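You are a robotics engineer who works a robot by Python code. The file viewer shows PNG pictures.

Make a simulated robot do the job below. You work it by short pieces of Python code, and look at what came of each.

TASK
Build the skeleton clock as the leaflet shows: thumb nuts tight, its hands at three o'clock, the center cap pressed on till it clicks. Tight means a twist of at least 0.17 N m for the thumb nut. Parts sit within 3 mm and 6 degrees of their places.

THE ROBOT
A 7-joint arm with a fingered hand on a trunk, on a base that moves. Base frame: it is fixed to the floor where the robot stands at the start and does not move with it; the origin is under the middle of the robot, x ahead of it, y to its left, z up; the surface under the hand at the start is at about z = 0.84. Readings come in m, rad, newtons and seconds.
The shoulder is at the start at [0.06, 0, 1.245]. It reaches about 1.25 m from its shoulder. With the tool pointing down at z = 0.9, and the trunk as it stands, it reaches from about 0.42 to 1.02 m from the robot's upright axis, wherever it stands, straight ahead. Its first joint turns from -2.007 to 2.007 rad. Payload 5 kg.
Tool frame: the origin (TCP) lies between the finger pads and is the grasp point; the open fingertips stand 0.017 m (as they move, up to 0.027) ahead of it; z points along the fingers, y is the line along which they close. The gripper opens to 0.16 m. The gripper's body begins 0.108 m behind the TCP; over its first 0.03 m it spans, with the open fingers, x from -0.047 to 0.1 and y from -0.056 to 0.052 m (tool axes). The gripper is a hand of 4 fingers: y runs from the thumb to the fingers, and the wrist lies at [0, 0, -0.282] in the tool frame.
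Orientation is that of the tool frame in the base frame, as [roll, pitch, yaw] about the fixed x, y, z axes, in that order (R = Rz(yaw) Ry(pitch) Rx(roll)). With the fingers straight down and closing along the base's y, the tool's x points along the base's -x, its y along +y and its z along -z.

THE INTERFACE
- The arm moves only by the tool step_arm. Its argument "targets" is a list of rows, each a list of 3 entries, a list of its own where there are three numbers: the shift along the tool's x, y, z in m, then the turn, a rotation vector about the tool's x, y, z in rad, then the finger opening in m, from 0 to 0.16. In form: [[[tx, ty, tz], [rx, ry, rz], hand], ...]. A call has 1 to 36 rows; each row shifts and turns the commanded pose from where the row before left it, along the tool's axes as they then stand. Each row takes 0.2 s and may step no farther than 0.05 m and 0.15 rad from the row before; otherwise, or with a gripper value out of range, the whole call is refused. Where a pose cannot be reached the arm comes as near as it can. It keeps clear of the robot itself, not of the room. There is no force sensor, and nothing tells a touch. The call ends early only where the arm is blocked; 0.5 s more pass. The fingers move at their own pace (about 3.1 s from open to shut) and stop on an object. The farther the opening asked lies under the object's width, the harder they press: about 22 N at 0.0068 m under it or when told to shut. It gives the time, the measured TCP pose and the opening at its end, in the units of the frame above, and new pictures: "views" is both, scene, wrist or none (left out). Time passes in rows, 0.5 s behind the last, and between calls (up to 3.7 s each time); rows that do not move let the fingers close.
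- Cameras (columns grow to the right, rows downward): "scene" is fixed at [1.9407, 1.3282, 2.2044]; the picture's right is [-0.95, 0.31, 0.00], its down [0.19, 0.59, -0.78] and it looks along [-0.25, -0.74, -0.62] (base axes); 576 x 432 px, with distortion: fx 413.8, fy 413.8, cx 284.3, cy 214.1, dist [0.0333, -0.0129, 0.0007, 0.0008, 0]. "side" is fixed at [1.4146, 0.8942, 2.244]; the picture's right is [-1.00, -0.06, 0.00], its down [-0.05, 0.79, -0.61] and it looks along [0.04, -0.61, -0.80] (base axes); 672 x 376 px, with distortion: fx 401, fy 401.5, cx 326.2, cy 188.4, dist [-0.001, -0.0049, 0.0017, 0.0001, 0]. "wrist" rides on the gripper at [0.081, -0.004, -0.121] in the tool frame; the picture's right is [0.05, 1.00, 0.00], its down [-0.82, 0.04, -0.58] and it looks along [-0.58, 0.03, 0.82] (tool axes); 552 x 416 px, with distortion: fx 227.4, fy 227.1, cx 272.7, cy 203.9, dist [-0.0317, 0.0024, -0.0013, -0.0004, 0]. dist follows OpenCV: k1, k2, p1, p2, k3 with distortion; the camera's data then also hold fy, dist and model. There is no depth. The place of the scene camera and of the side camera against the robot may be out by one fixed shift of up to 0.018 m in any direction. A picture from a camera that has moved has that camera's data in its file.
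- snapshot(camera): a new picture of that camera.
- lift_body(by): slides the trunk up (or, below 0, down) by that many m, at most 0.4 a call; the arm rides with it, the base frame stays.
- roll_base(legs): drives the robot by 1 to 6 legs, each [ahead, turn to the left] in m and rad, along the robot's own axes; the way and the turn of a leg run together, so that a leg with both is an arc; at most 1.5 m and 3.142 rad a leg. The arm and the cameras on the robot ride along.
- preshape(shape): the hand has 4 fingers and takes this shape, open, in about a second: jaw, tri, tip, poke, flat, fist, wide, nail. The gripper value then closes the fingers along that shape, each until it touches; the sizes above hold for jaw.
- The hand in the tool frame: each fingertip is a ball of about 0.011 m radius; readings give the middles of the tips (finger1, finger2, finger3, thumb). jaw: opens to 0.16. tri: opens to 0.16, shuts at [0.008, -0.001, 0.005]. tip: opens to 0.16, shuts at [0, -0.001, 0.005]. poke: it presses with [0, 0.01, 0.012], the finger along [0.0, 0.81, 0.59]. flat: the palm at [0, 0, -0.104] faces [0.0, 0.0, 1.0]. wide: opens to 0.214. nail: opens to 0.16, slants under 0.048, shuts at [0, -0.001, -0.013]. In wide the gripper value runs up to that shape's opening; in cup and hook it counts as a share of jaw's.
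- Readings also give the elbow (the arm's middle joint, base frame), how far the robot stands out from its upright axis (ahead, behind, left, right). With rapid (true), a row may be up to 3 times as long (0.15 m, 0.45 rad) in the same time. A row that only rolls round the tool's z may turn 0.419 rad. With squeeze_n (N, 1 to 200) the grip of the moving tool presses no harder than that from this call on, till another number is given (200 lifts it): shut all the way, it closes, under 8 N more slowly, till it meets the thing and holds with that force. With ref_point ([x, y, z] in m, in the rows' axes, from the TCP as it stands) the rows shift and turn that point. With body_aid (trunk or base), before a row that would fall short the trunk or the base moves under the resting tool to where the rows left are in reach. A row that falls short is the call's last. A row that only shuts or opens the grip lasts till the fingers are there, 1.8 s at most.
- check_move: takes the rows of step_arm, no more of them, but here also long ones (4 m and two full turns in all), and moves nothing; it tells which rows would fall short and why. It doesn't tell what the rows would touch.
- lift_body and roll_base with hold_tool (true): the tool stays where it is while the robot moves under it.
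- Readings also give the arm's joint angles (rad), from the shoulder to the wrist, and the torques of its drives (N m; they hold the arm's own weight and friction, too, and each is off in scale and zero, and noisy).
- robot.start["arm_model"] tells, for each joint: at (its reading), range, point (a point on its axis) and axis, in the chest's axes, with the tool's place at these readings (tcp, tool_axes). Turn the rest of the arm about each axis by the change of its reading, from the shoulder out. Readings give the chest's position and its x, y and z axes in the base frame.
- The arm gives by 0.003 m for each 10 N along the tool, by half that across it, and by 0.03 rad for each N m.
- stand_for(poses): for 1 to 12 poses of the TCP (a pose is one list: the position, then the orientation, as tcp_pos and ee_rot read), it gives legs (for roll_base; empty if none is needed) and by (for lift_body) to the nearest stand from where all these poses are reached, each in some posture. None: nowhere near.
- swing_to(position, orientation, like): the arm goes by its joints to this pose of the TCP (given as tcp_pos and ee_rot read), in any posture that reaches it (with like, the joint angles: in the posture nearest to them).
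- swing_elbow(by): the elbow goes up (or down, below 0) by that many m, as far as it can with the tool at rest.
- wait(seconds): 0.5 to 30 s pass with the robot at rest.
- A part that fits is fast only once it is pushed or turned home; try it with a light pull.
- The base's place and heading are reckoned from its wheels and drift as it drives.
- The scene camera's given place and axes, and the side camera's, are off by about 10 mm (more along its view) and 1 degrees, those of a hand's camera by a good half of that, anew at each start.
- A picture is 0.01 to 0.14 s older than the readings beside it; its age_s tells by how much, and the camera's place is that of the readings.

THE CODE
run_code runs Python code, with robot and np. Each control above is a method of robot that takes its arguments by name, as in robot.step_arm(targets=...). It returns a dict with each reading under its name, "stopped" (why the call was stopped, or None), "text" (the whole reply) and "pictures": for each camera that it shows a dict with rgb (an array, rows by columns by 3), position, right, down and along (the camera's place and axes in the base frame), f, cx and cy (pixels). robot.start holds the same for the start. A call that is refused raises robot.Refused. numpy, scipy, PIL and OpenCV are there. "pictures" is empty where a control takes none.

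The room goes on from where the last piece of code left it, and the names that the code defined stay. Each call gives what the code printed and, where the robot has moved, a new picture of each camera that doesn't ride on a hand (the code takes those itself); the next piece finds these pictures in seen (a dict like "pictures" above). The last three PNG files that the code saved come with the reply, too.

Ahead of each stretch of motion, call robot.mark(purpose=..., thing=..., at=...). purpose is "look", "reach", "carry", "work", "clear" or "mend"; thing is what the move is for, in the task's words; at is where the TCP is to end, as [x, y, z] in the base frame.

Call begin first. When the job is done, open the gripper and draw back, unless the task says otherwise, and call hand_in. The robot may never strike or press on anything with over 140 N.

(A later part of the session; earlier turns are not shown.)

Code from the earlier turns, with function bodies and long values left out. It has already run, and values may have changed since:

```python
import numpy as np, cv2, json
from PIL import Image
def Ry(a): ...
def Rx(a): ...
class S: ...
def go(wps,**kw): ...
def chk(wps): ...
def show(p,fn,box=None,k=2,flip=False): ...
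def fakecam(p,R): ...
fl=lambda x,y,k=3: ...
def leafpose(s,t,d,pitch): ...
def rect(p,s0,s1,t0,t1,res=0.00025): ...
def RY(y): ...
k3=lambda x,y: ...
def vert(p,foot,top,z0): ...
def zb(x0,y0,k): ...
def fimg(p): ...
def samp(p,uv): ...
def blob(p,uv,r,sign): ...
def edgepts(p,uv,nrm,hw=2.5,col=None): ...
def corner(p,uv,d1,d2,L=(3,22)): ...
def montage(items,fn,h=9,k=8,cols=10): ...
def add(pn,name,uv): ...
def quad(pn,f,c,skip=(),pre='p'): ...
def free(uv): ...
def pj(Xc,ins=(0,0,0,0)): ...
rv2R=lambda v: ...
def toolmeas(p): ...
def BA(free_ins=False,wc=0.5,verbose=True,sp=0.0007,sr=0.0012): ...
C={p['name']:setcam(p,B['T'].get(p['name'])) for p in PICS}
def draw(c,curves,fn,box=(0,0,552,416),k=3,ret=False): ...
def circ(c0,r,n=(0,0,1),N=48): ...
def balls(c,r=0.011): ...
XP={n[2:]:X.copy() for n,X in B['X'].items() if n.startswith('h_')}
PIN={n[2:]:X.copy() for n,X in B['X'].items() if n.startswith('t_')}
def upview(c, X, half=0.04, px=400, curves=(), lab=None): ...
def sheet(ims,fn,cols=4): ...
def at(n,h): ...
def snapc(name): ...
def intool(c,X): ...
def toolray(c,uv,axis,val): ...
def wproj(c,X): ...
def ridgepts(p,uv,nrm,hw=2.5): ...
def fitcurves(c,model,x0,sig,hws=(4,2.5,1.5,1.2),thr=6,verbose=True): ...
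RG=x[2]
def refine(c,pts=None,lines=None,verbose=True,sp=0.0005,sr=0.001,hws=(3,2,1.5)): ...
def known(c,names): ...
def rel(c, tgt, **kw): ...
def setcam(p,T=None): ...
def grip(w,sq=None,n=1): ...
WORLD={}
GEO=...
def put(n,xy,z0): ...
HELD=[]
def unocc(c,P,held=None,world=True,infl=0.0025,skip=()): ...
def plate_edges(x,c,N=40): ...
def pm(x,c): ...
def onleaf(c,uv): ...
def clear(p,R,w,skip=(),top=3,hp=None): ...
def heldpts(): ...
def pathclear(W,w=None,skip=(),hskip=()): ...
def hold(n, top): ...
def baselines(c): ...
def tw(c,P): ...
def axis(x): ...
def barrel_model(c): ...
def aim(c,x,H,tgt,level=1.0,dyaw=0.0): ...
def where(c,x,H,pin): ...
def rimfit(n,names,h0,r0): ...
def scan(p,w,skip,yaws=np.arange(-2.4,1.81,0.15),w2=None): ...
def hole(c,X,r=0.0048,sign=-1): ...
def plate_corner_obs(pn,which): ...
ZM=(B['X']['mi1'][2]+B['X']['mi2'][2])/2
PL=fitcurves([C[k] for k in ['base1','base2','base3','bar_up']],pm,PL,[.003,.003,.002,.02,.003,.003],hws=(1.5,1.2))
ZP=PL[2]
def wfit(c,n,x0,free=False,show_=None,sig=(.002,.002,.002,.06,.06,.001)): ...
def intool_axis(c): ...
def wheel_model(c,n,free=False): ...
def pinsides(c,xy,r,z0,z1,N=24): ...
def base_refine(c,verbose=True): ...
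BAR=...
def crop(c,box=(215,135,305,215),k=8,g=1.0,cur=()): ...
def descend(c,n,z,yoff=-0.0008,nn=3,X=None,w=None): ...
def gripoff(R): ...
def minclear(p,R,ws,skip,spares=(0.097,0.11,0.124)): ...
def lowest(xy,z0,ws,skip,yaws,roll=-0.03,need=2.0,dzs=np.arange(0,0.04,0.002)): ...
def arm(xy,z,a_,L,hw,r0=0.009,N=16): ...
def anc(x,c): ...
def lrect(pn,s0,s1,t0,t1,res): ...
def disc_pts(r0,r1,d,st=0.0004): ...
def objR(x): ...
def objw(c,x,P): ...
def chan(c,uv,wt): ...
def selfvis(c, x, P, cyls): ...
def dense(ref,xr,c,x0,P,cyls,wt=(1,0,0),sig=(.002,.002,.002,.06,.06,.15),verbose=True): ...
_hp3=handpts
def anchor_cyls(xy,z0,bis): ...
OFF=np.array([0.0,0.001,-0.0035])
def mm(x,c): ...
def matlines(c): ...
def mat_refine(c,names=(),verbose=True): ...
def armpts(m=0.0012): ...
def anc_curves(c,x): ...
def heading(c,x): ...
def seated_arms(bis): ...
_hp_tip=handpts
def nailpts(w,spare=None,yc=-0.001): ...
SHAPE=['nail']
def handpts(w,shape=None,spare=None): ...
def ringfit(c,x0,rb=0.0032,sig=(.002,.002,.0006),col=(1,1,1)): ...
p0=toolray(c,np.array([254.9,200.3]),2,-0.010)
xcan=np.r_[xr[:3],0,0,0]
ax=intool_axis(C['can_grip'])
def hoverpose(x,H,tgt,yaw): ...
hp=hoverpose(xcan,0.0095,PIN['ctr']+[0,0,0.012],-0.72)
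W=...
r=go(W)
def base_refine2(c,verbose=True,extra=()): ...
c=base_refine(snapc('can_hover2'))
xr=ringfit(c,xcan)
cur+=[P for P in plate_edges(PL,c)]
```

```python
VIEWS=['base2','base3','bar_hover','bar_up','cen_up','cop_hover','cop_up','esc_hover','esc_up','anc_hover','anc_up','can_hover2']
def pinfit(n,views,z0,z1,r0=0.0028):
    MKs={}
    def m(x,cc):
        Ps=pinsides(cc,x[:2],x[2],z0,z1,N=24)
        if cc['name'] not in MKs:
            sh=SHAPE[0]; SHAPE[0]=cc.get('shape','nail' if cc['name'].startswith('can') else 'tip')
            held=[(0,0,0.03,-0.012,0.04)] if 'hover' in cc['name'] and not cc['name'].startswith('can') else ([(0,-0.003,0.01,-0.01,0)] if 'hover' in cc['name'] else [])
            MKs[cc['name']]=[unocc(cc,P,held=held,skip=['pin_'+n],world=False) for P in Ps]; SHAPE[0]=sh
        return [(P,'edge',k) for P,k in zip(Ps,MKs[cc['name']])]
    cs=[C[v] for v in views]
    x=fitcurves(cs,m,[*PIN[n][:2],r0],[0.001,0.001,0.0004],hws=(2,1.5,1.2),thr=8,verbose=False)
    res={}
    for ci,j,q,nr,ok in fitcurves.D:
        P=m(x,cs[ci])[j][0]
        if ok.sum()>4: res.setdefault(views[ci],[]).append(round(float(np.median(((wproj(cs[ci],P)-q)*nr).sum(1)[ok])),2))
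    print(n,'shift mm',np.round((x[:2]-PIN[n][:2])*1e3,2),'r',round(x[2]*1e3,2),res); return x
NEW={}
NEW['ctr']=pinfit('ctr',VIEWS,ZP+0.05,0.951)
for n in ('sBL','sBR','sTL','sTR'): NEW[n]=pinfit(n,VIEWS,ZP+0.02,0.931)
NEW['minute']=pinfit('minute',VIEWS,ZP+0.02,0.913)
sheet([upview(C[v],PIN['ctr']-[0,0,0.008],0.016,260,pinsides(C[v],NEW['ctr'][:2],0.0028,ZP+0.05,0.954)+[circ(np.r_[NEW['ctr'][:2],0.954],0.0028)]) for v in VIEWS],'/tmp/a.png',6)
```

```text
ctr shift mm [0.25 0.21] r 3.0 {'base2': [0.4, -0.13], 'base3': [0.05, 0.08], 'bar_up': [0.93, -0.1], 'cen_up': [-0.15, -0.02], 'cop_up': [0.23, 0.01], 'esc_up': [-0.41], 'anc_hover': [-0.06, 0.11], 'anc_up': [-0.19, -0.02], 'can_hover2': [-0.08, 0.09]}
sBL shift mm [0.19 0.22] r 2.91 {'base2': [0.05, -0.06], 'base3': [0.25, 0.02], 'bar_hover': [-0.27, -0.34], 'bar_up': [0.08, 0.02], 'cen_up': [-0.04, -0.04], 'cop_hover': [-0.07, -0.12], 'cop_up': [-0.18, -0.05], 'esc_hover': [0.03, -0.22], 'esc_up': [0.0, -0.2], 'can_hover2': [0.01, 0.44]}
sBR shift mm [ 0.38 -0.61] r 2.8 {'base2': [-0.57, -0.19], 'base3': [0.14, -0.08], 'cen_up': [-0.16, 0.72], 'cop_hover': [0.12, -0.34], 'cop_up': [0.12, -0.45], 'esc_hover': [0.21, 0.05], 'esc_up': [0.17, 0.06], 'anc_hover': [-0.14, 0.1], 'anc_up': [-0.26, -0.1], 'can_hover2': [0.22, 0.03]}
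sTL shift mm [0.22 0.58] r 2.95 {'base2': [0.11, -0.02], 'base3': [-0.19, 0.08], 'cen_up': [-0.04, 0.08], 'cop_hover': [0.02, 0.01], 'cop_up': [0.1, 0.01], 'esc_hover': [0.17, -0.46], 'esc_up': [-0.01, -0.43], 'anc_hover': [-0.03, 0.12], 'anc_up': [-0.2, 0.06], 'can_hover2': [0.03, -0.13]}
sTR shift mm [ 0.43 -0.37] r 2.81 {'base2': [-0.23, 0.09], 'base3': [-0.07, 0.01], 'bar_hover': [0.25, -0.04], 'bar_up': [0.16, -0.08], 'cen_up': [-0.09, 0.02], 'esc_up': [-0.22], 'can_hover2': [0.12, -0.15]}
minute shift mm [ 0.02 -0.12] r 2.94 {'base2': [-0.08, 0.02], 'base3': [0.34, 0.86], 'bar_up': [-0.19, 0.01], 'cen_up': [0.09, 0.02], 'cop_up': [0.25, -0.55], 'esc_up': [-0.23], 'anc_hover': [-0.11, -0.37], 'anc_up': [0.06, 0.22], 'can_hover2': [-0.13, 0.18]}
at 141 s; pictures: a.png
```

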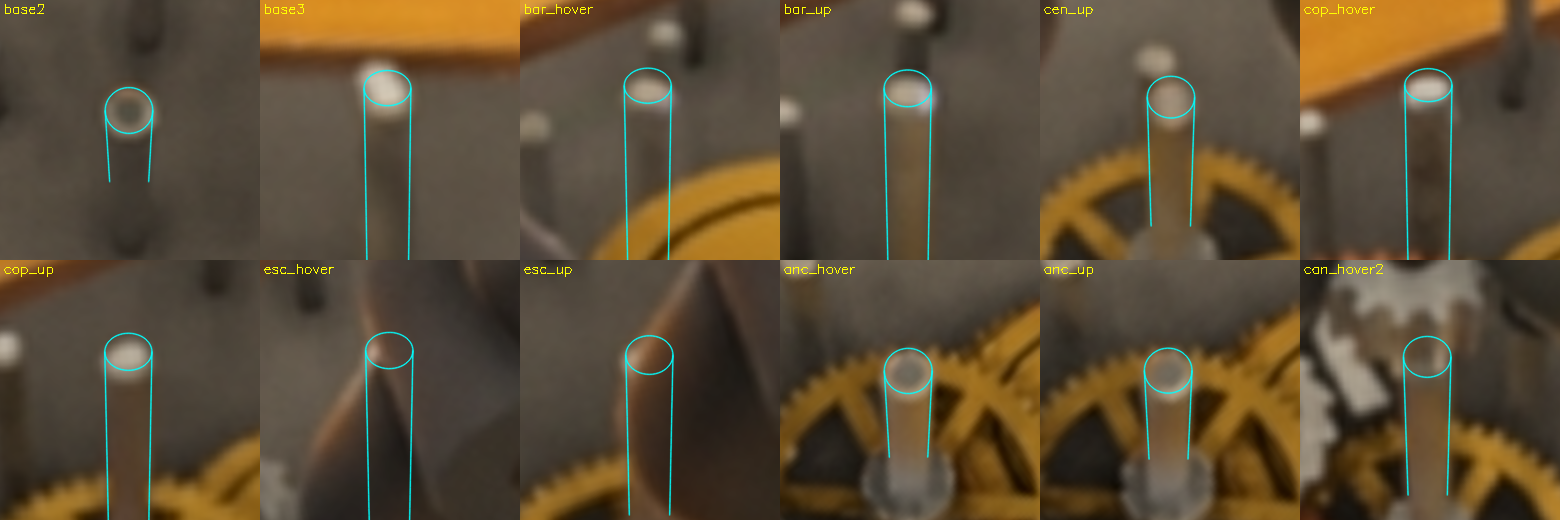

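```python
for n,x in NEW.items():
    PIN[n]=np.r_[x[:2],PIN[n][2]]; WORLD['pin_'+n]=[(x[0],x[1],)+tuple(cy[2:]) for cy in WORLD['pin_'+n]]
c=C['can_hover2']
r=go([dict(aim(c,xcan,0.0095,PIN['ctr']+[0,0,0.003]),n=2)])
def look(name,x,H,pin,fit=ringfit,box=(225,140,295,220),k=9,fn='/tmp/a.png',pinn='ctr',zlo=0.045):
    c=base_refine(snapc(name)); xr=fit(c,x); x[:3]=xr[:3]; where(c,x,H,pin)
    cur=[tw(c,circ(x[:3],0.0032,axis(x)))]+pinsides(c,pin[:2],0.0029,ZP+zlo,pin[2])+[circ(pin,0.0029)]
    sheet([crop(c,box,k,1.3,cur),crop(c,box,k,1.3)],fn,2); return c
c=look('can_low',xcan,0.0095,PIN['ctr'])
```

```text
t 141.7 tcp [0.8368, -0.1775, 0.9556] err mm [ 0.8  2.3 -2.9] rot [0.002 0.003 0.003] w 0.0117 stop None
refine [ 0.22 -0.22  0.01] [-0.3 -0.1  0.7] pts {} lines [39, 17, 16, 40, 42] med 0.19
fit [ 0.0002 -0.0027 -0.01    0.0033] sd [0.0004 0.0001 0.0006 0.    ] n [25] med px 0.06
bottom-pin mm [-0.49 -0.26  2.68] top-pin [-0.44 -0.28] tilt [-0.006  0.002] bottom above plate 91.5
at 142 s; pictures: scene, side, a.png
```

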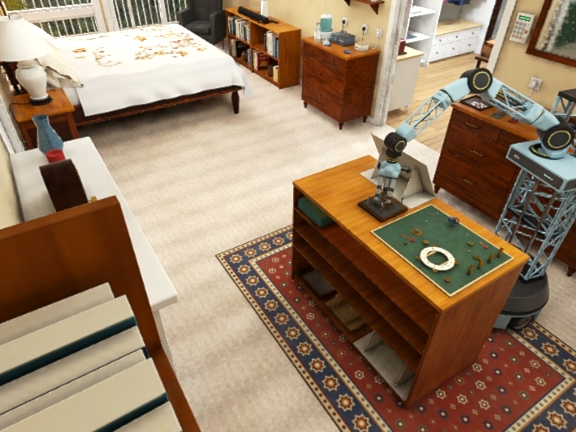

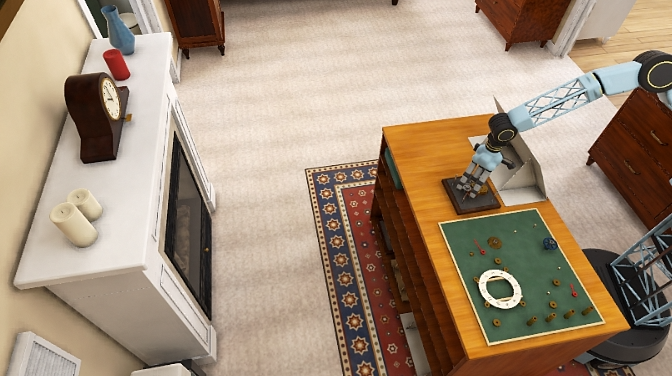

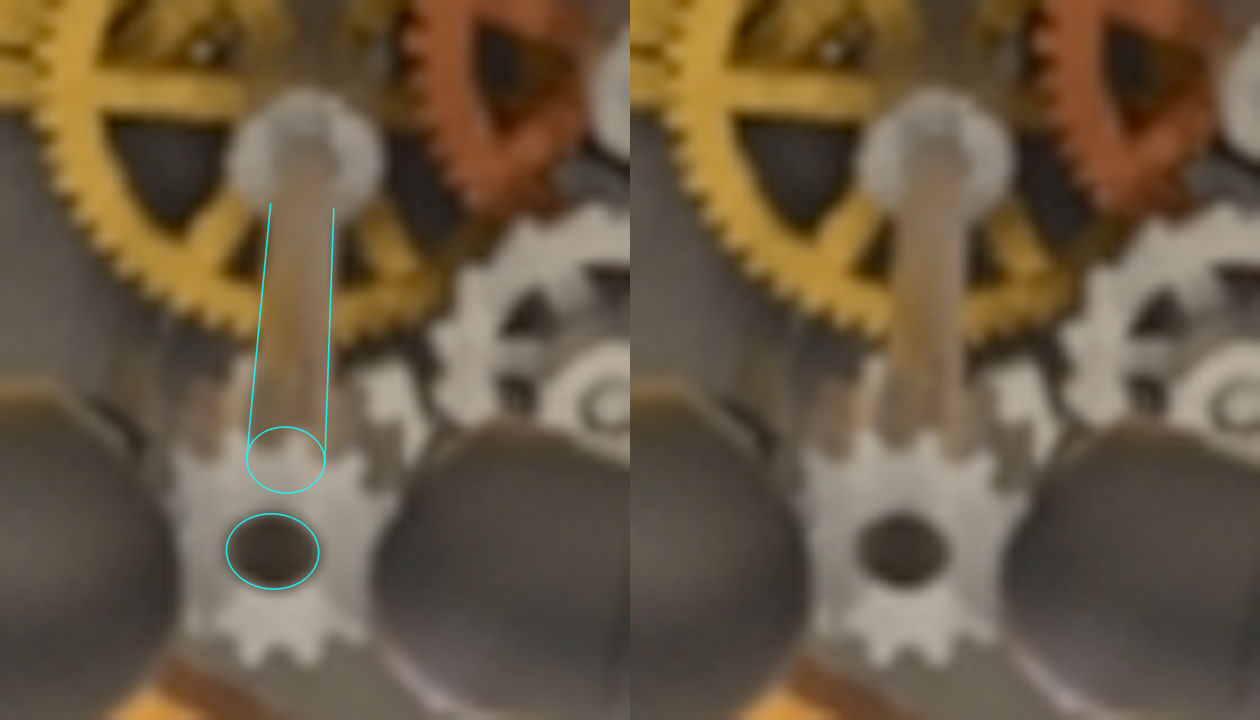

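```python
r=go([dict(p=S.p+[0.0002,0.0001,-0.008],n=4)]); print(r['fingertips'])
c=look('can_in',xcan,0.0095,PIN['ctr'])
```

```text
t 143.7 tcp [0.8361, -0.1778, 0.9477] err mm [-0.1  1.9 -2.8] rot [0.    0.002 0.003] w 0.0115 stop None
[[0.0297, 0.0999, 0.0013], [0.0, 0.0144, -0.012], [-0.0295, 0.0995, 0.002], [0.0, -0.0212, -0.0149]]
refine [-0.47 -0.03 -0.44] [-0.3 -0.3  0.4] pts {} lines [39, 15, 15, 40, 42] med 0.23
fit [ 0.0002 -0.0026 -0.01    0.0033] sd [0.0004 0.0001 0.0006 0.0001] n [23] med px 0.2
bottom-pin mm [-1.65  0.18 -6.18] top-pin [-1.61  0.16] tilt [-0.004  0.001] bottom above plate 82.6
at 144 s; pictures: scene, side, a.png
```

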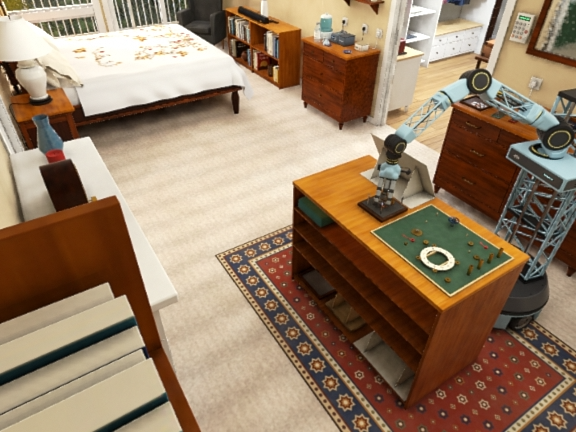

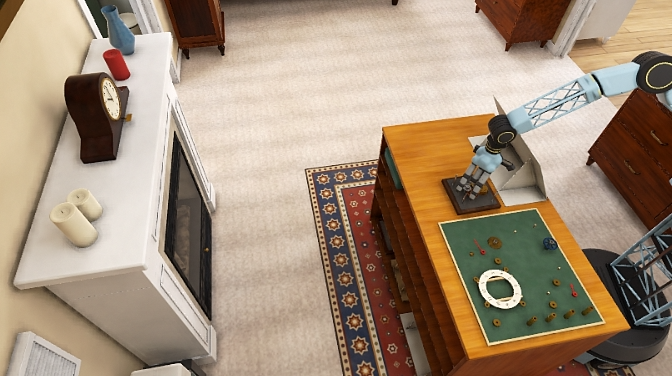

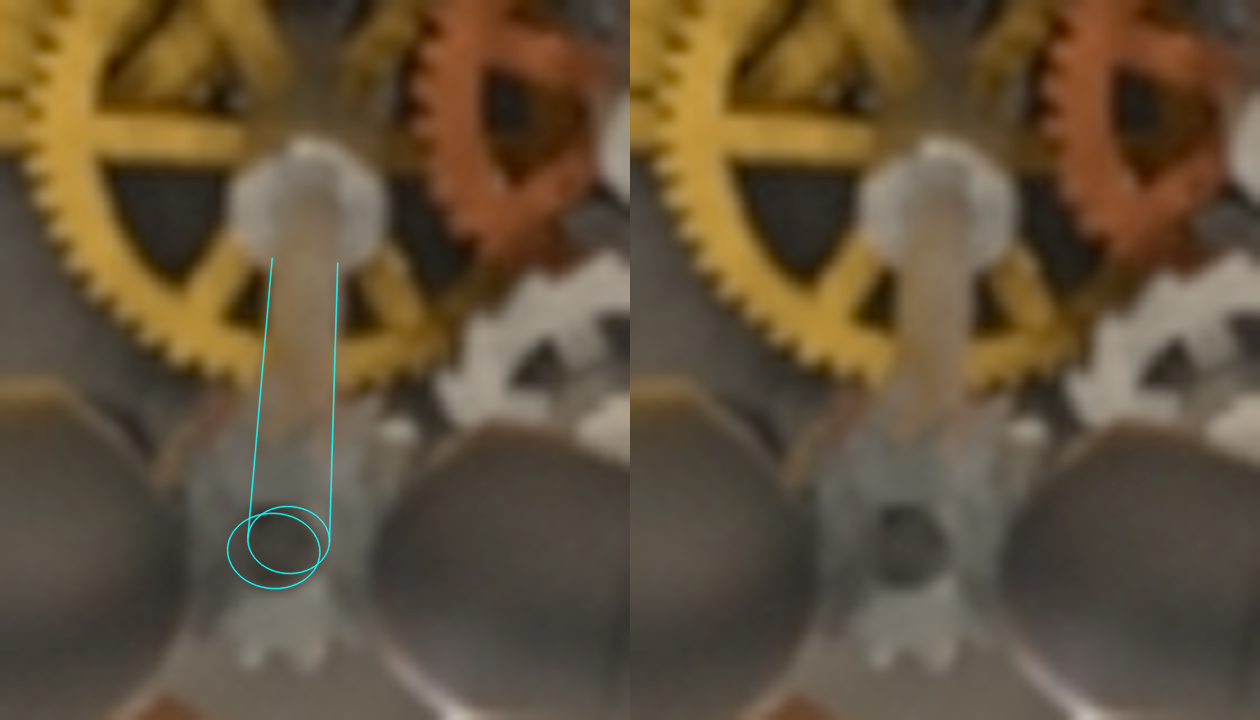

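```python
c=base_refine(snapc('can_in2')); print(c['T'][0],c['tp']); print('pin in tool',intool(c,PIN['ctr']))
sheet([crop(C[n],(234,172,278,222),14,1.6) for n in ('can_low','can_in','can_in2')],'/tmp/a.png',3)
```

```text
refine [-0.46 -0.04 -0.48] [-0.3 -0.3  0.5] pts {} lines [39, 15, 15, 40, 42] med 0.27
[ 0.8354 -0.1772  0.9473] [ 0.8361 -0.1778  0.9477]
pin in tool [-0.0011 -0.0017 -0.0068]
at 144 s; pictures: a.png
```

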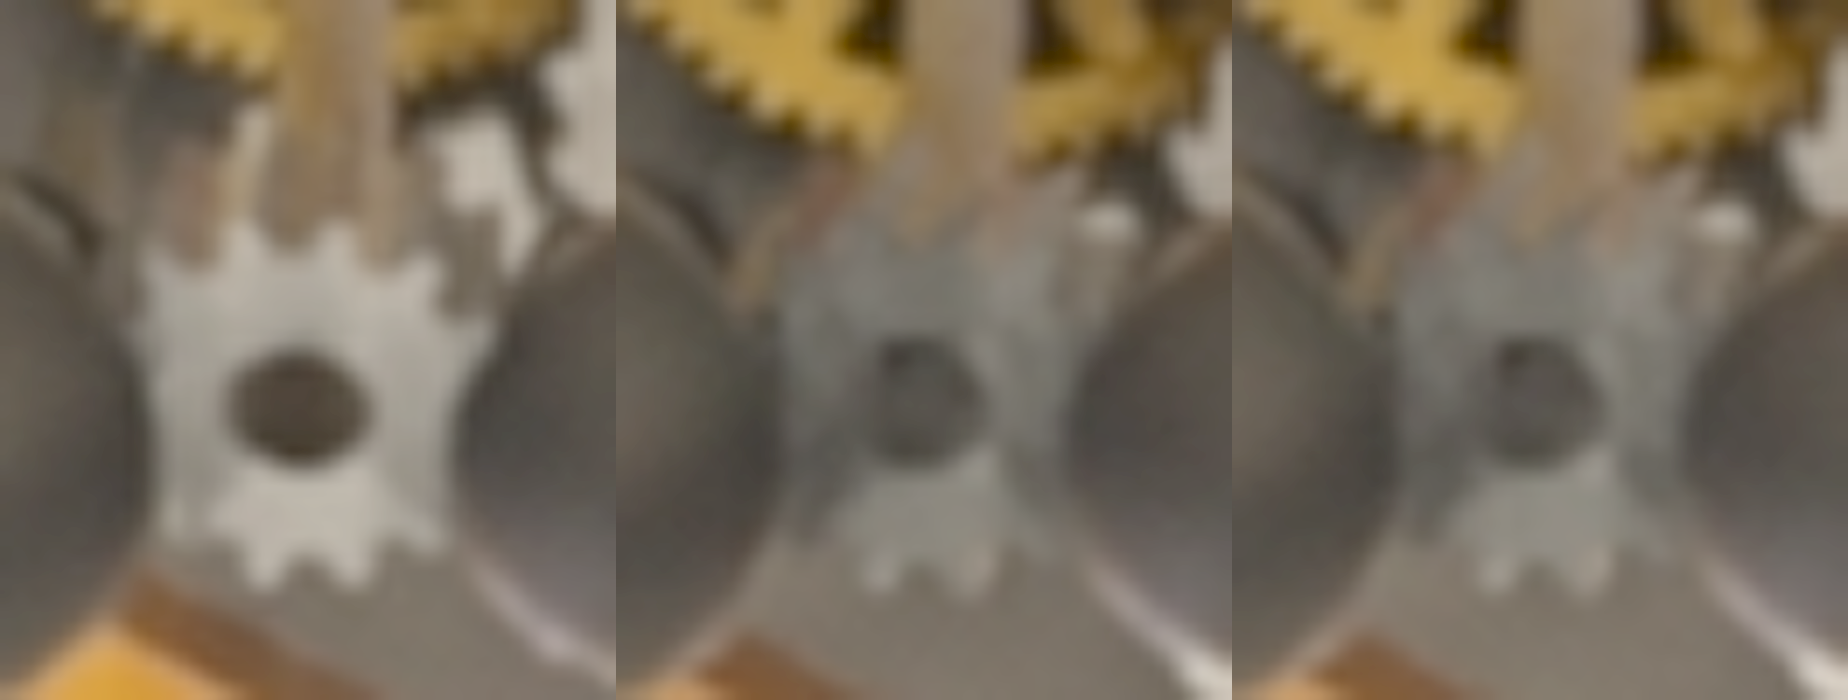

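```python
r=go([dict(p=S.p+[0.0013,-0.0001,-0.002]),dict(p=S.p+[0.0014,-0.0001,-0.014],n=3)]); print(r['fingertips'])
c=base_refine(snapc('can_mid')); where(c,xcan,0.0095,PIN['ctr'])
cur=[tw(c,circ(xcan[:3],0.0032,axis(xcan)))]+pinsides(c,PIN['ctr'][:2],0.0029,ZP+0.045,PIN['ctr'][2])+[circ(PIN['ctr'],0.0029)]
sheet([crop(c,(225,150,295,235),9,1.3,cur),crop(c,(225,150,295,235),9,1.3)],'/tmp/a.png',2)
```

```text
t 144.8 tcp [0.8368, -0.1785, 0.9337] err mm [-0.8  1.3 -2.8] rot [0.004 0.004 0.005] w 0.0116 stop None
[[0.0297, 0.0999, 0.0013], [0.0, 0.0144, -0.012], [-0.0295, 0.0995, 0.002], [0.0, -0.0212, -0.0149]]
refine [ 0.2   0.13 -0.24] [-1.  -0.2  0.2] pts {} lines [38, 15, 15, 39, 42] med 0.22
bottom-pin mm [ -0.61  -0.55 -20.05] top-pin [-0.56 -0.57] tilt [-0.006  0.002] bottom above plate 68.8
at 145 s; pictures: scene, side, a.png
```

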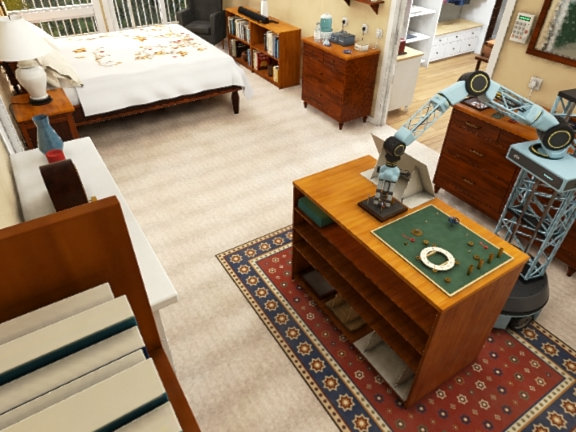

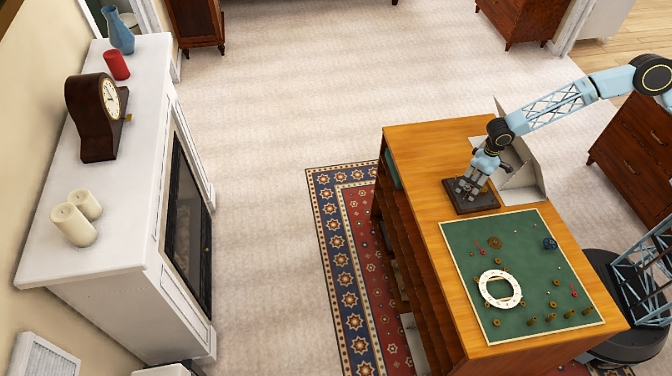

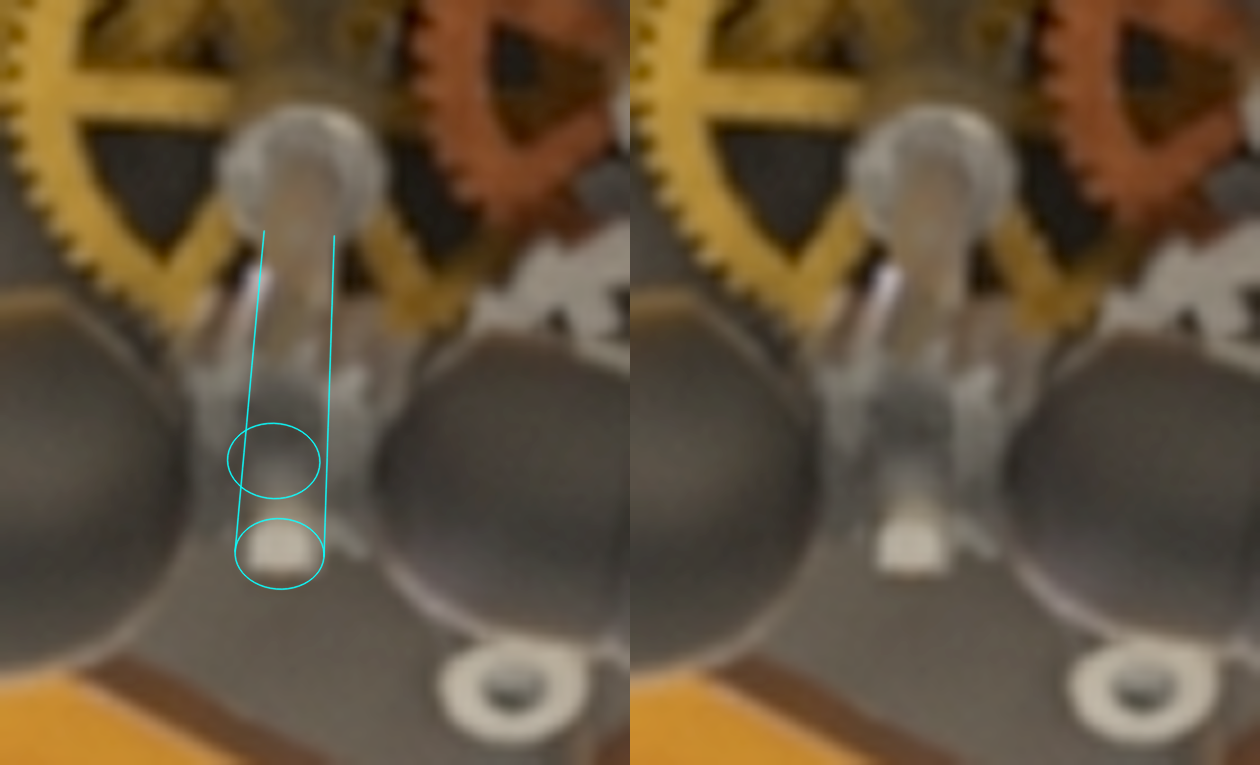

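```python
print('copper width',C['cop_grip5']['width'],C['cop_hover']['width'])
W=[dict(p=S.p+[0.0008,0.0006,-0.0295],n=4)]
print(pathclear(W,skip=['pin_ctr'],hskip=['centre']))
r=go(W); print(r['fingertips'])
c=base_refine(snapc('can_seat')); where(c,xcan,0.0095,PIN['ctr'])
robot.mark(purpose='clear',thing='cannon pinion',at=[float(PIN['ctr'][0]),float(PIN['ctr'][1]),0.975])
grip(0.026); HELD[:]=[]; put('cannon',PIN['ctr'],ZP+0.036)
r=go([dict(p=S.p+[0,0,0.07],step=0.025)])
c=base_refine(snapc('can_up'))
cur=[circ(np.r_[PIN['ctr'][:2],ZP+0.0455],0.0098),circ(np.r_[PIN['ctr'][:2],ZP+0.036],0.0098)]
sheet([crop(C['can_seat'],(225,140,295,235),9,1.3),crop(c,(225,110,295,205),9,1.3,cur)],'/tmp/a.png',2)
```

```text
copper width 0.0409 0.0409
[ 0.838 -0.179  0.907] (6.2, 'centre', 'tnail') (13.0, 'esc', 'held')
6.2
t 145.9 tcp [0.8374, -0.178, 0.9041] err mm [-1.   1.2 -2.9] rot [0.004 0.004 0.005] w 0.0115 stop None
[[0.0297, 0.0999, 0.0013], [0.0, 0.0144, -0.012], [-0.0295, 0.0995, 0.002], [0.0, -0.0212, -0.0149]]
refine [-0.32 -0.07 -0.04] [-0.9 -0.6 -0.1] pts {} lines [36, 16, 11, 38, 42] med 0.26
bottom-pin mm [ -0.44  -0.47 -49.53] top-pin [-0.38 -0.49] tilt [-0.006  0.003] bottom above plate 39.3
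t 147.6 tcp [0.8373, -0.1775, 0.9041] err mm [-1.1  1.7 -2.9] rot [0.002 0.002 0.005] w 0.0262 stop None
tips [-0.0001, 0.0235, -0.0125] [-0.0002, -0.0261, -0.0141]
t 148.8 tcp [0.8387, -0.1802, 0.9738] err mm [ 0.3 -1.  -3.2] rot [0.002 0.002 0.005] w 0.0262 stop None
refine [-0.19  0.75 -0.34] [-0.4 -0.1  0.3] pts {} lines [39, 20, 25, 40, 42] med 0.19
at 149 s; pictures: scene, side, a.png
```

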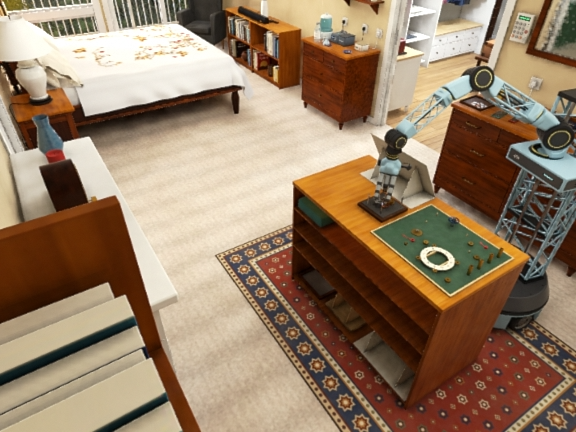

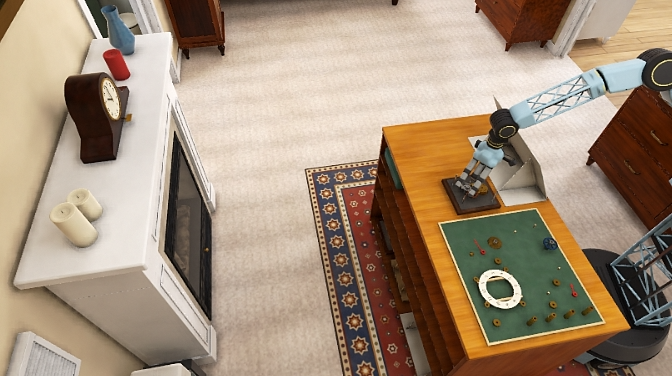

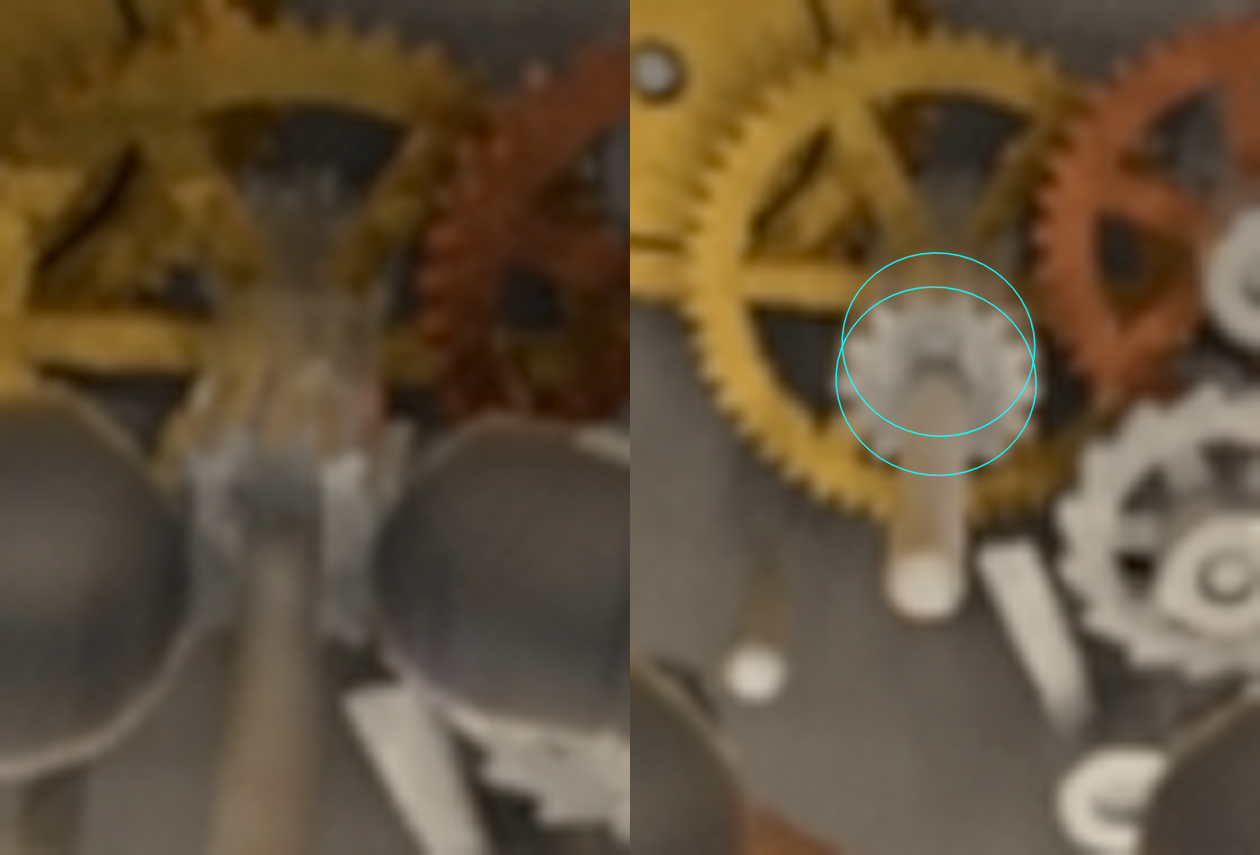

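```python
print('nail hub'); SHAPE[0]='nail'
lowest(PIN['minute'][:2],ZP+0.0425,(0.012,0.026),['pin_minute'],np.arange(-2,1.3,0.15),roll=-0.02,need=2)
print('tip rim'); SHAPE[0]='tip'
lowest(PIN['minute'][:2],ZP+0.040+0.006,(0.048,0.062),['pin_minute'],np.arange(-2,1.3,0.15),roll=-0.02,need=2)
SHAPE[0]='nail'
ims=[]
for n,c in C.items():
    uv=wproj(c,XP['blue'])[0]
    if 30<uv[0]<520 and 30<uv[1]<300 and (XP['blue']-c['position'])@c['along']>0.05 and unocc(c,XP['blue'],held=[],world=False)[0]:
        ims.append((np.linalg.norm(XP['blue']-c['position']),upview(c,XP['blue']-[0,0,0.02],0.045,400)))
ims.sort(key=lambda a:a[0]); sheet([a[1] for a in ims[:8]],'/tmp/a.png',4)
```

```text
nail hub
-2.0 dz mm 0 (5.5, 'pin_sTR', 'f11') below: (5.5, 'pin_sTR', 'f11')
-1.85 dz mm 0 (2.6, 'pin_sTR', 'f11') below: (2.6, 'pin_sTR', 'f11')
-1.7 dz mm 0 (5.1, 'pin_sTR', 'f21') below: (5.1, 'pin_sTR', 'f21')
-1.55 dz mm 2 (3.1, 'pin_sTR', 'f21') below: (1.9, 'pin_sTR', 'f21')
-1.4 dz mm 0 (3.1, 'pin_sTR', 'f21') below: (3.1, 'pin_sTR', 'f21')
-1.25 dz mm 0 (3.5, 'anchor', 'f20') below: (3.5, 'anchor', 'f20')
-1.1 dz mm 0 (2.1, 'pin_sBR', 'th1') below: (2.1, 'pin_sBR', 'th1')
-0.95 dz mm 12 (2.0, 'pin_sBR', 'th1') below: (0.9, 'pin_sBR', 'th1')
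-0.8 dz mm 38 (3.3, 'pin_sTL', 'f10') below: (1.8, 'pin_sTL', 'f10')
-0.65 dz mm 36 (2.2, 'pin_sTL', 'f10') below: (0.8, 'pin_sTL', 'f10')
-0.5 dz mm 0 (3.5, 'pin_sBR', 'th1') below: (3.5, 'pin_sBR', 'th1')
-0.35 dz mm 0 (4.6, 'cannon', 'f20') below: (4.6, 'cannon', 'f20')
-0.2 dz mm 38 (3.3, 'pin_sTL', 'f30') below: (1.7, 'pin_sTL', 'f30')
-0.05 dz mm None  below: 
0.1 dz mm None  below: 
0.25 dz mm None  below: 
0.4 dz mm None  below: 
0.55 dz mm None  below: 
0.7 dz mm None  below: 
0.85 dz mm 0 (2.6, 'cannon', 'f20') below: (2.6, 'cannon', 'f20')
1.0 dz mm 32 (3.1, 'pin_sBL', 'f30') below: (1.2, 'pin_sBL', 'f30')
1.15 dz mm 24 (2.3, 'pin_sBL', 'f30') below: (1.5, 'pin_sBL', 'f30')
tip rim
-2.0 dz mm 0 (3.9, 'centre', 'tnail') below: (3.9, 'centre', 'tnail')
-1.85 dz mm 0 (4.4, 'pin_sTR', 'f10') below: (4.4, 'pin_sTR', 'f10')
-1.7 dz mm 0 (3.8, 'pin_sTR', 'f21') below: (3.8, 'pin_sTR', 'f21')
-1.55 dz mm 12 (2.3, 'anchor', 'f20') below: (1.1, 'anchor', 'f20')
-1.4 dz mm 20 (3.0, 'anchor', 'fnail') below: (1.1, 'anchor', 'fnail')
-1.25 dz mm 20 (2.3, 'anchor', 'fnail') below: (0.4, 'anchor', 'fnail')
-1.1 dz mm 20 (2.3, 'anchor', 'fnail') below: (0.3, 'anchor', 'fnail')
-0.95 dz mm 20 (2.6, 'anchor', 'fnail') below: (0.6, 'anchor', 'fnail')
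-0.8 dz mm 34 (2.9, 'pin_sTL', 'f10') below: (1.4, 'pin_sTL', 'f10')
-0.65 dz mm 34 (3.3, 'pin_sTL', 'f10') below: (1.8, 'pin_sTL', 'f10')
-0.5 dz mm 20 (2.2, 'esc', 'fnail') below: (0.2, 'esc', 'fnail')
-0.35 dz mm 20 (3.1, 'esc', 'fnail') below: (1.2, 'esc', 'fnail')
-0.2 dz mm 34 (2.9, 'pin_sTL', 'f30') below: (1.4, 'pin_sTL', 'f30')
-0.05 dz mm None  below: 
0.1 dz mm None  below: 
0.25 dz mm None  below: 
0.4 dz mm None  below: 
0.55 dz mm None  below: 
0.7 dz mm None  below: 
0.85 dz mm 14 (2.0, 'cannon', 'f20') below: (0.6, 'cannon', 'f20')
1.0 dz mm 28 (2.6, 'pin_sBL', 'f30') below: (0.7, 'pin_sBL', 'f30')
1.15 dz mm 20 (2.1, 'pin_sBL', 'f30') below: (1.4, 'pin_sBL', 'f30')
at 149 s; pictures: a.png
```

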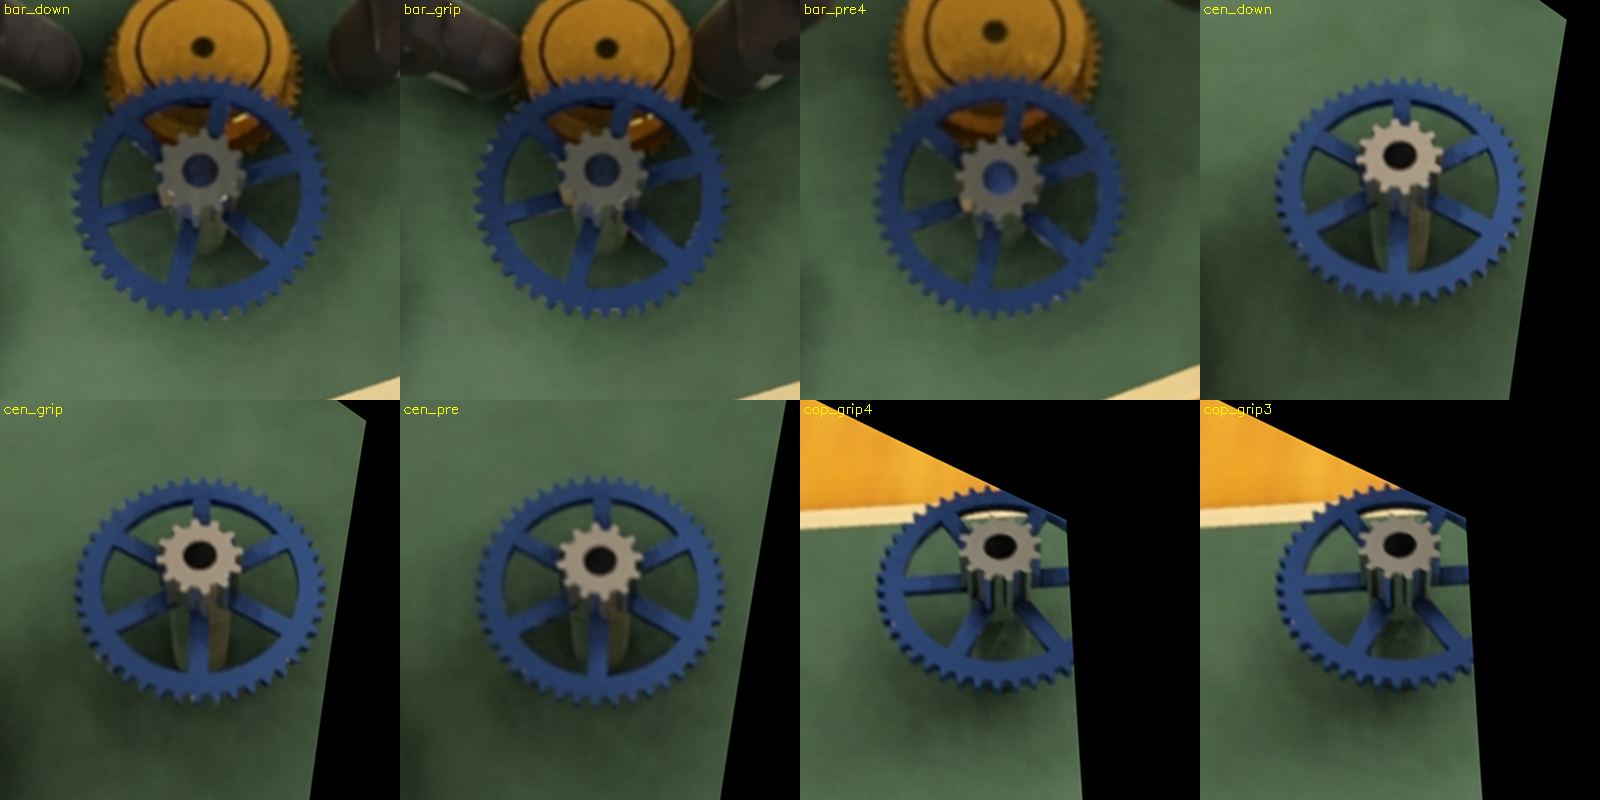

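```python
SHAPE[0]='nail'
Rb=RY(-0.42)@Rx(-0.02); tg=np.r_[XP['blue'][:2],ZM+0.042+0.026]
W=[dict(p=[0.76,-0.04,0.972],R=RY(-0.58)@Rx(-0.02),w=0.029),dict(p=tg-OFF+[0.025,-0.015,0.012],R=Rb),dict(p=tg-OFF,n=2)]
print(pathclear(W)); chk(W)
robot.mark(purpose='reach',thing='blue wheel',at=[float(v) for v in np.r_[XP['blue'][:2],ZM+0.0425]])
r=go(W); print(r['fingertips'])
```

```text
[ 0.76  -0.04   0.972] (25.3, 'pin_ctr', 'tnail') 
[0.613 0.062 0.933] (39.6, 'blue', 'fnail') 
[0.588 0.077 0.921] (22.4, 'blue', 'fnail') 
22.4
every row is in reach
fingertips at the last pose, as now bent (base frame): [[0.611, 0.203, 0.934], [0.597, 0.099, 0.93], [0.665, 0.179, 0.935], [0.577, 0.054, 0.931]]
t 151.4 tcp [0.5879, 0.0776, 0.9165] err mm [-0.1  1.  -4.2] rot [-0.001 -0.003 -0.005] w 0.0286 stop None
[[0.0303, 0.1249, -0.014], [0.0004, 0.0245, -0.0119], [-0.0296, 0.1246, -0.0153], [0.0, -0.0265, -0.0142]]
at 151 s; pictures: scene, side
```

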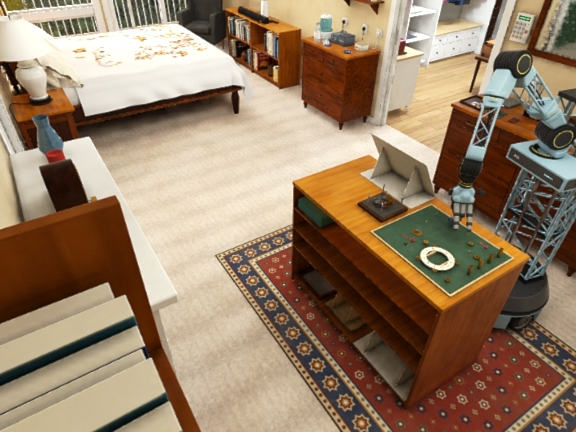

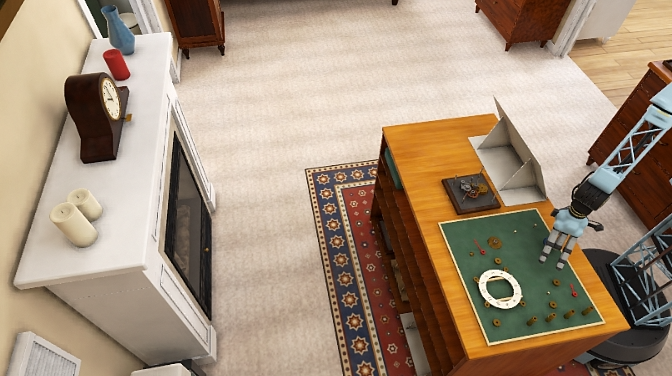

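```python
c=snapc('blu_pre'); c=mat_refine(c)
x0=np.r_[intool(c,XP['blue']),intool_axis(c),0.0032]
xb=wfit(c,'blue',x0,show_='/tmp/a.png',sig=(.002,.002,.0007,.02,.02,.001)); print(tw(c,xb[:3]),XP['blue'],c['T'][1]@axis(xb),c['T'][0],c['tp'])
show(c,'/tmp/b.png',k=2)
```

```text
refine [ 0.13 -0.26  0.4 ] [-0.3 -0.1  0.4] pts {} lines [0, 0, 20, 23] med 0.13
fit [-0.0001 -0.0006  0.0171  0.012  -0.0193  0.0031] sd [0.0001 0.0001 0.0003 0.0049 0.0053 0.0001] n [46, 51, 21] med px 0.09
[0.5881 0.0773 0.9007] [0.588  0.0776 0.9013] [-0.0074  0.0053 -1.    ] [0.5881 0.0776 0.9179] [0.5879 0.0776 0.9165]
at 151 s; pictures: a.png, b.png
```

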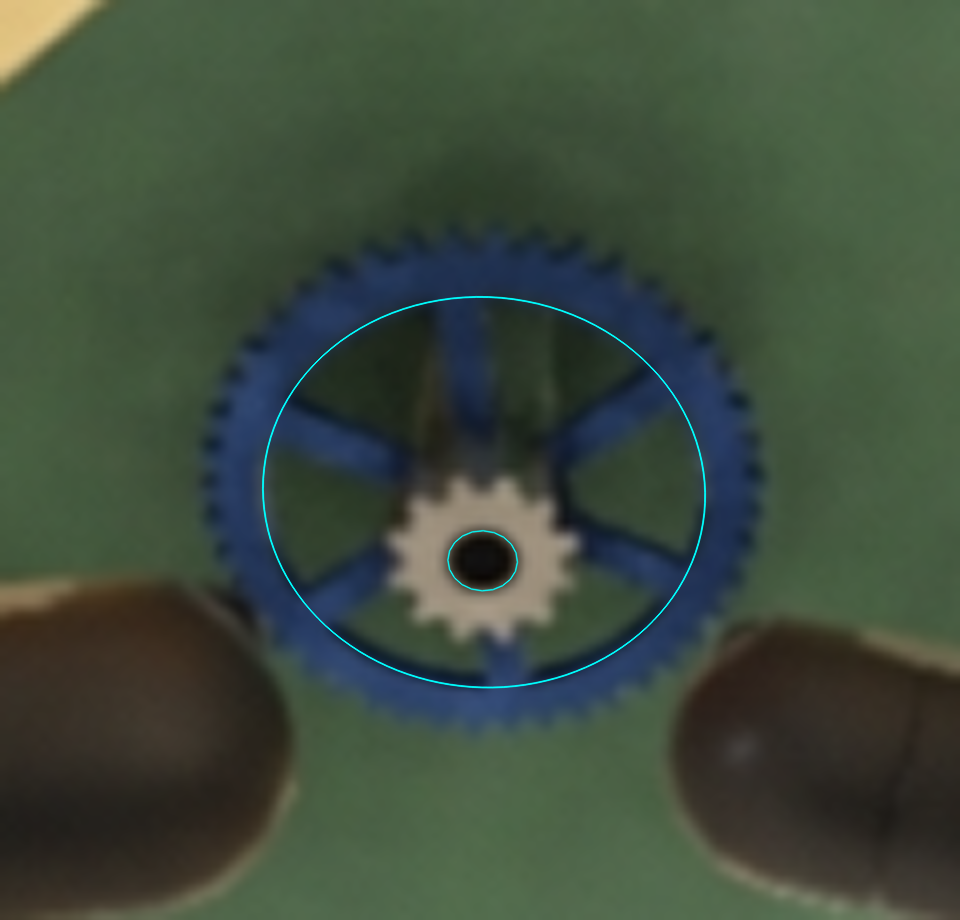

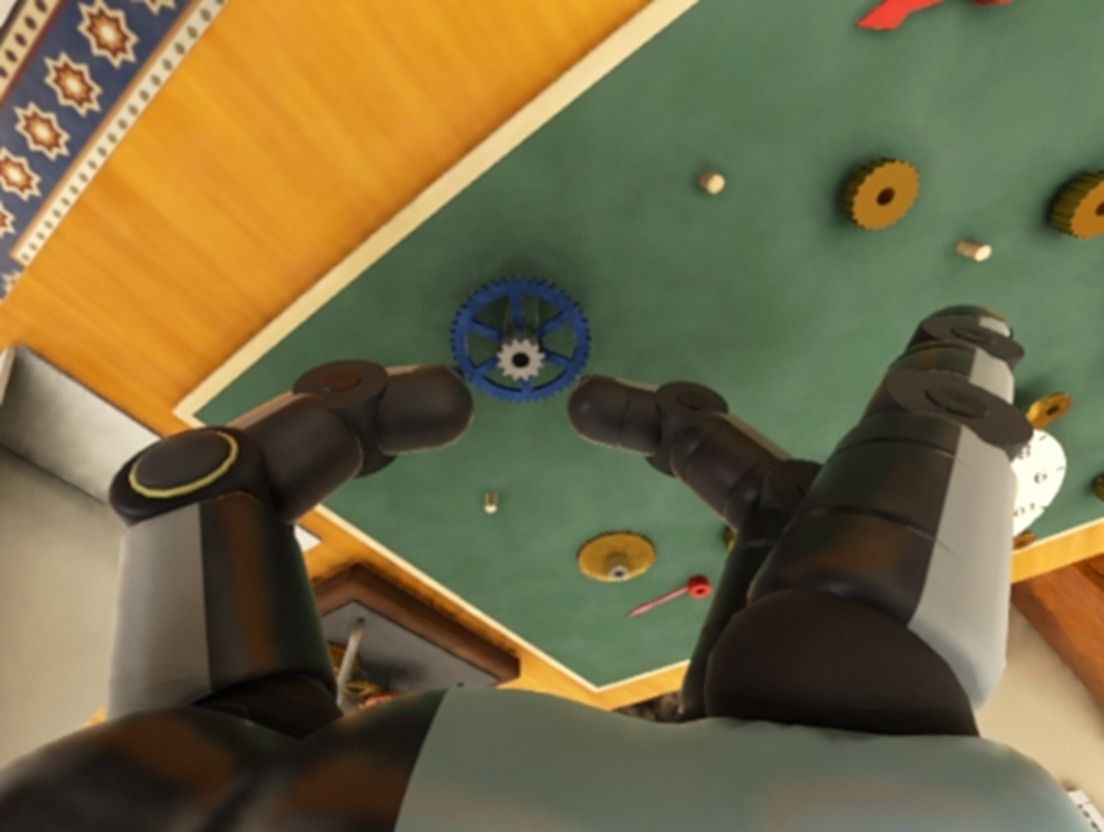

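```python
REF_b=(c,xb.copy())
r=go([dict(p=S.p+[0.0003,-0.0001,-0.020],n=2),dict(p=S.p+[0.0003,-0.0001,-0.0264],n=2)]); print(r['fingertips'])
c=mat_refine(snapc('blu_down'))
Xb=tw(REF_b[0],xb[:3]); x0=np.r_[intool(c,Xb),intool_axis(c),0.0032]; print('pred',x0)
xb=wfit(c,'blue',x0,show_='/tmp/a.png',sig=(.002,.002,.0007,.02,.02,.001)); print(tw(c,xb[:3]),c['T'][1]@axis(xb),c['T'][0],c['tp'])
```

```text
t 152.6 tcp [0.5885, 0.0761, 0.8921] err mm [ 0.2 -0.4 -2.2] rot [-0.001 -0.003 -0.005] w 0.0286 stop None
[[0.0303, 0.1249, -0.014], [0.0004, 0.0245, -0.0119], [-0.0296, 0.1246, -0.0153], [0.0, -0.0265, -0.0142]]
refine [-0.32  0.15 -0.36] [0.2 0.2 0.5] pts {} lines [0, 0, 13, 20] med 0.12
pred [-0.0001  0.0006 -0.0091  0.0022 -0.0213  0.0032]
fit [ 0.0003  0.001  -0.0098  0.0197 -0.0205  0.0032] sd [0.0002 0.0001 0.0003 0.0045 0.0055 0.0001] n [43, 28, 21] med px 0.1
[0.5879 0.0777 0.9014] [-0.0156  0.0079 -0.9998] [0.5879 0.0769 0.8916] [0.5885 0.0761 0.8921]
at 153 s; pictures: scene, side, a.png
```

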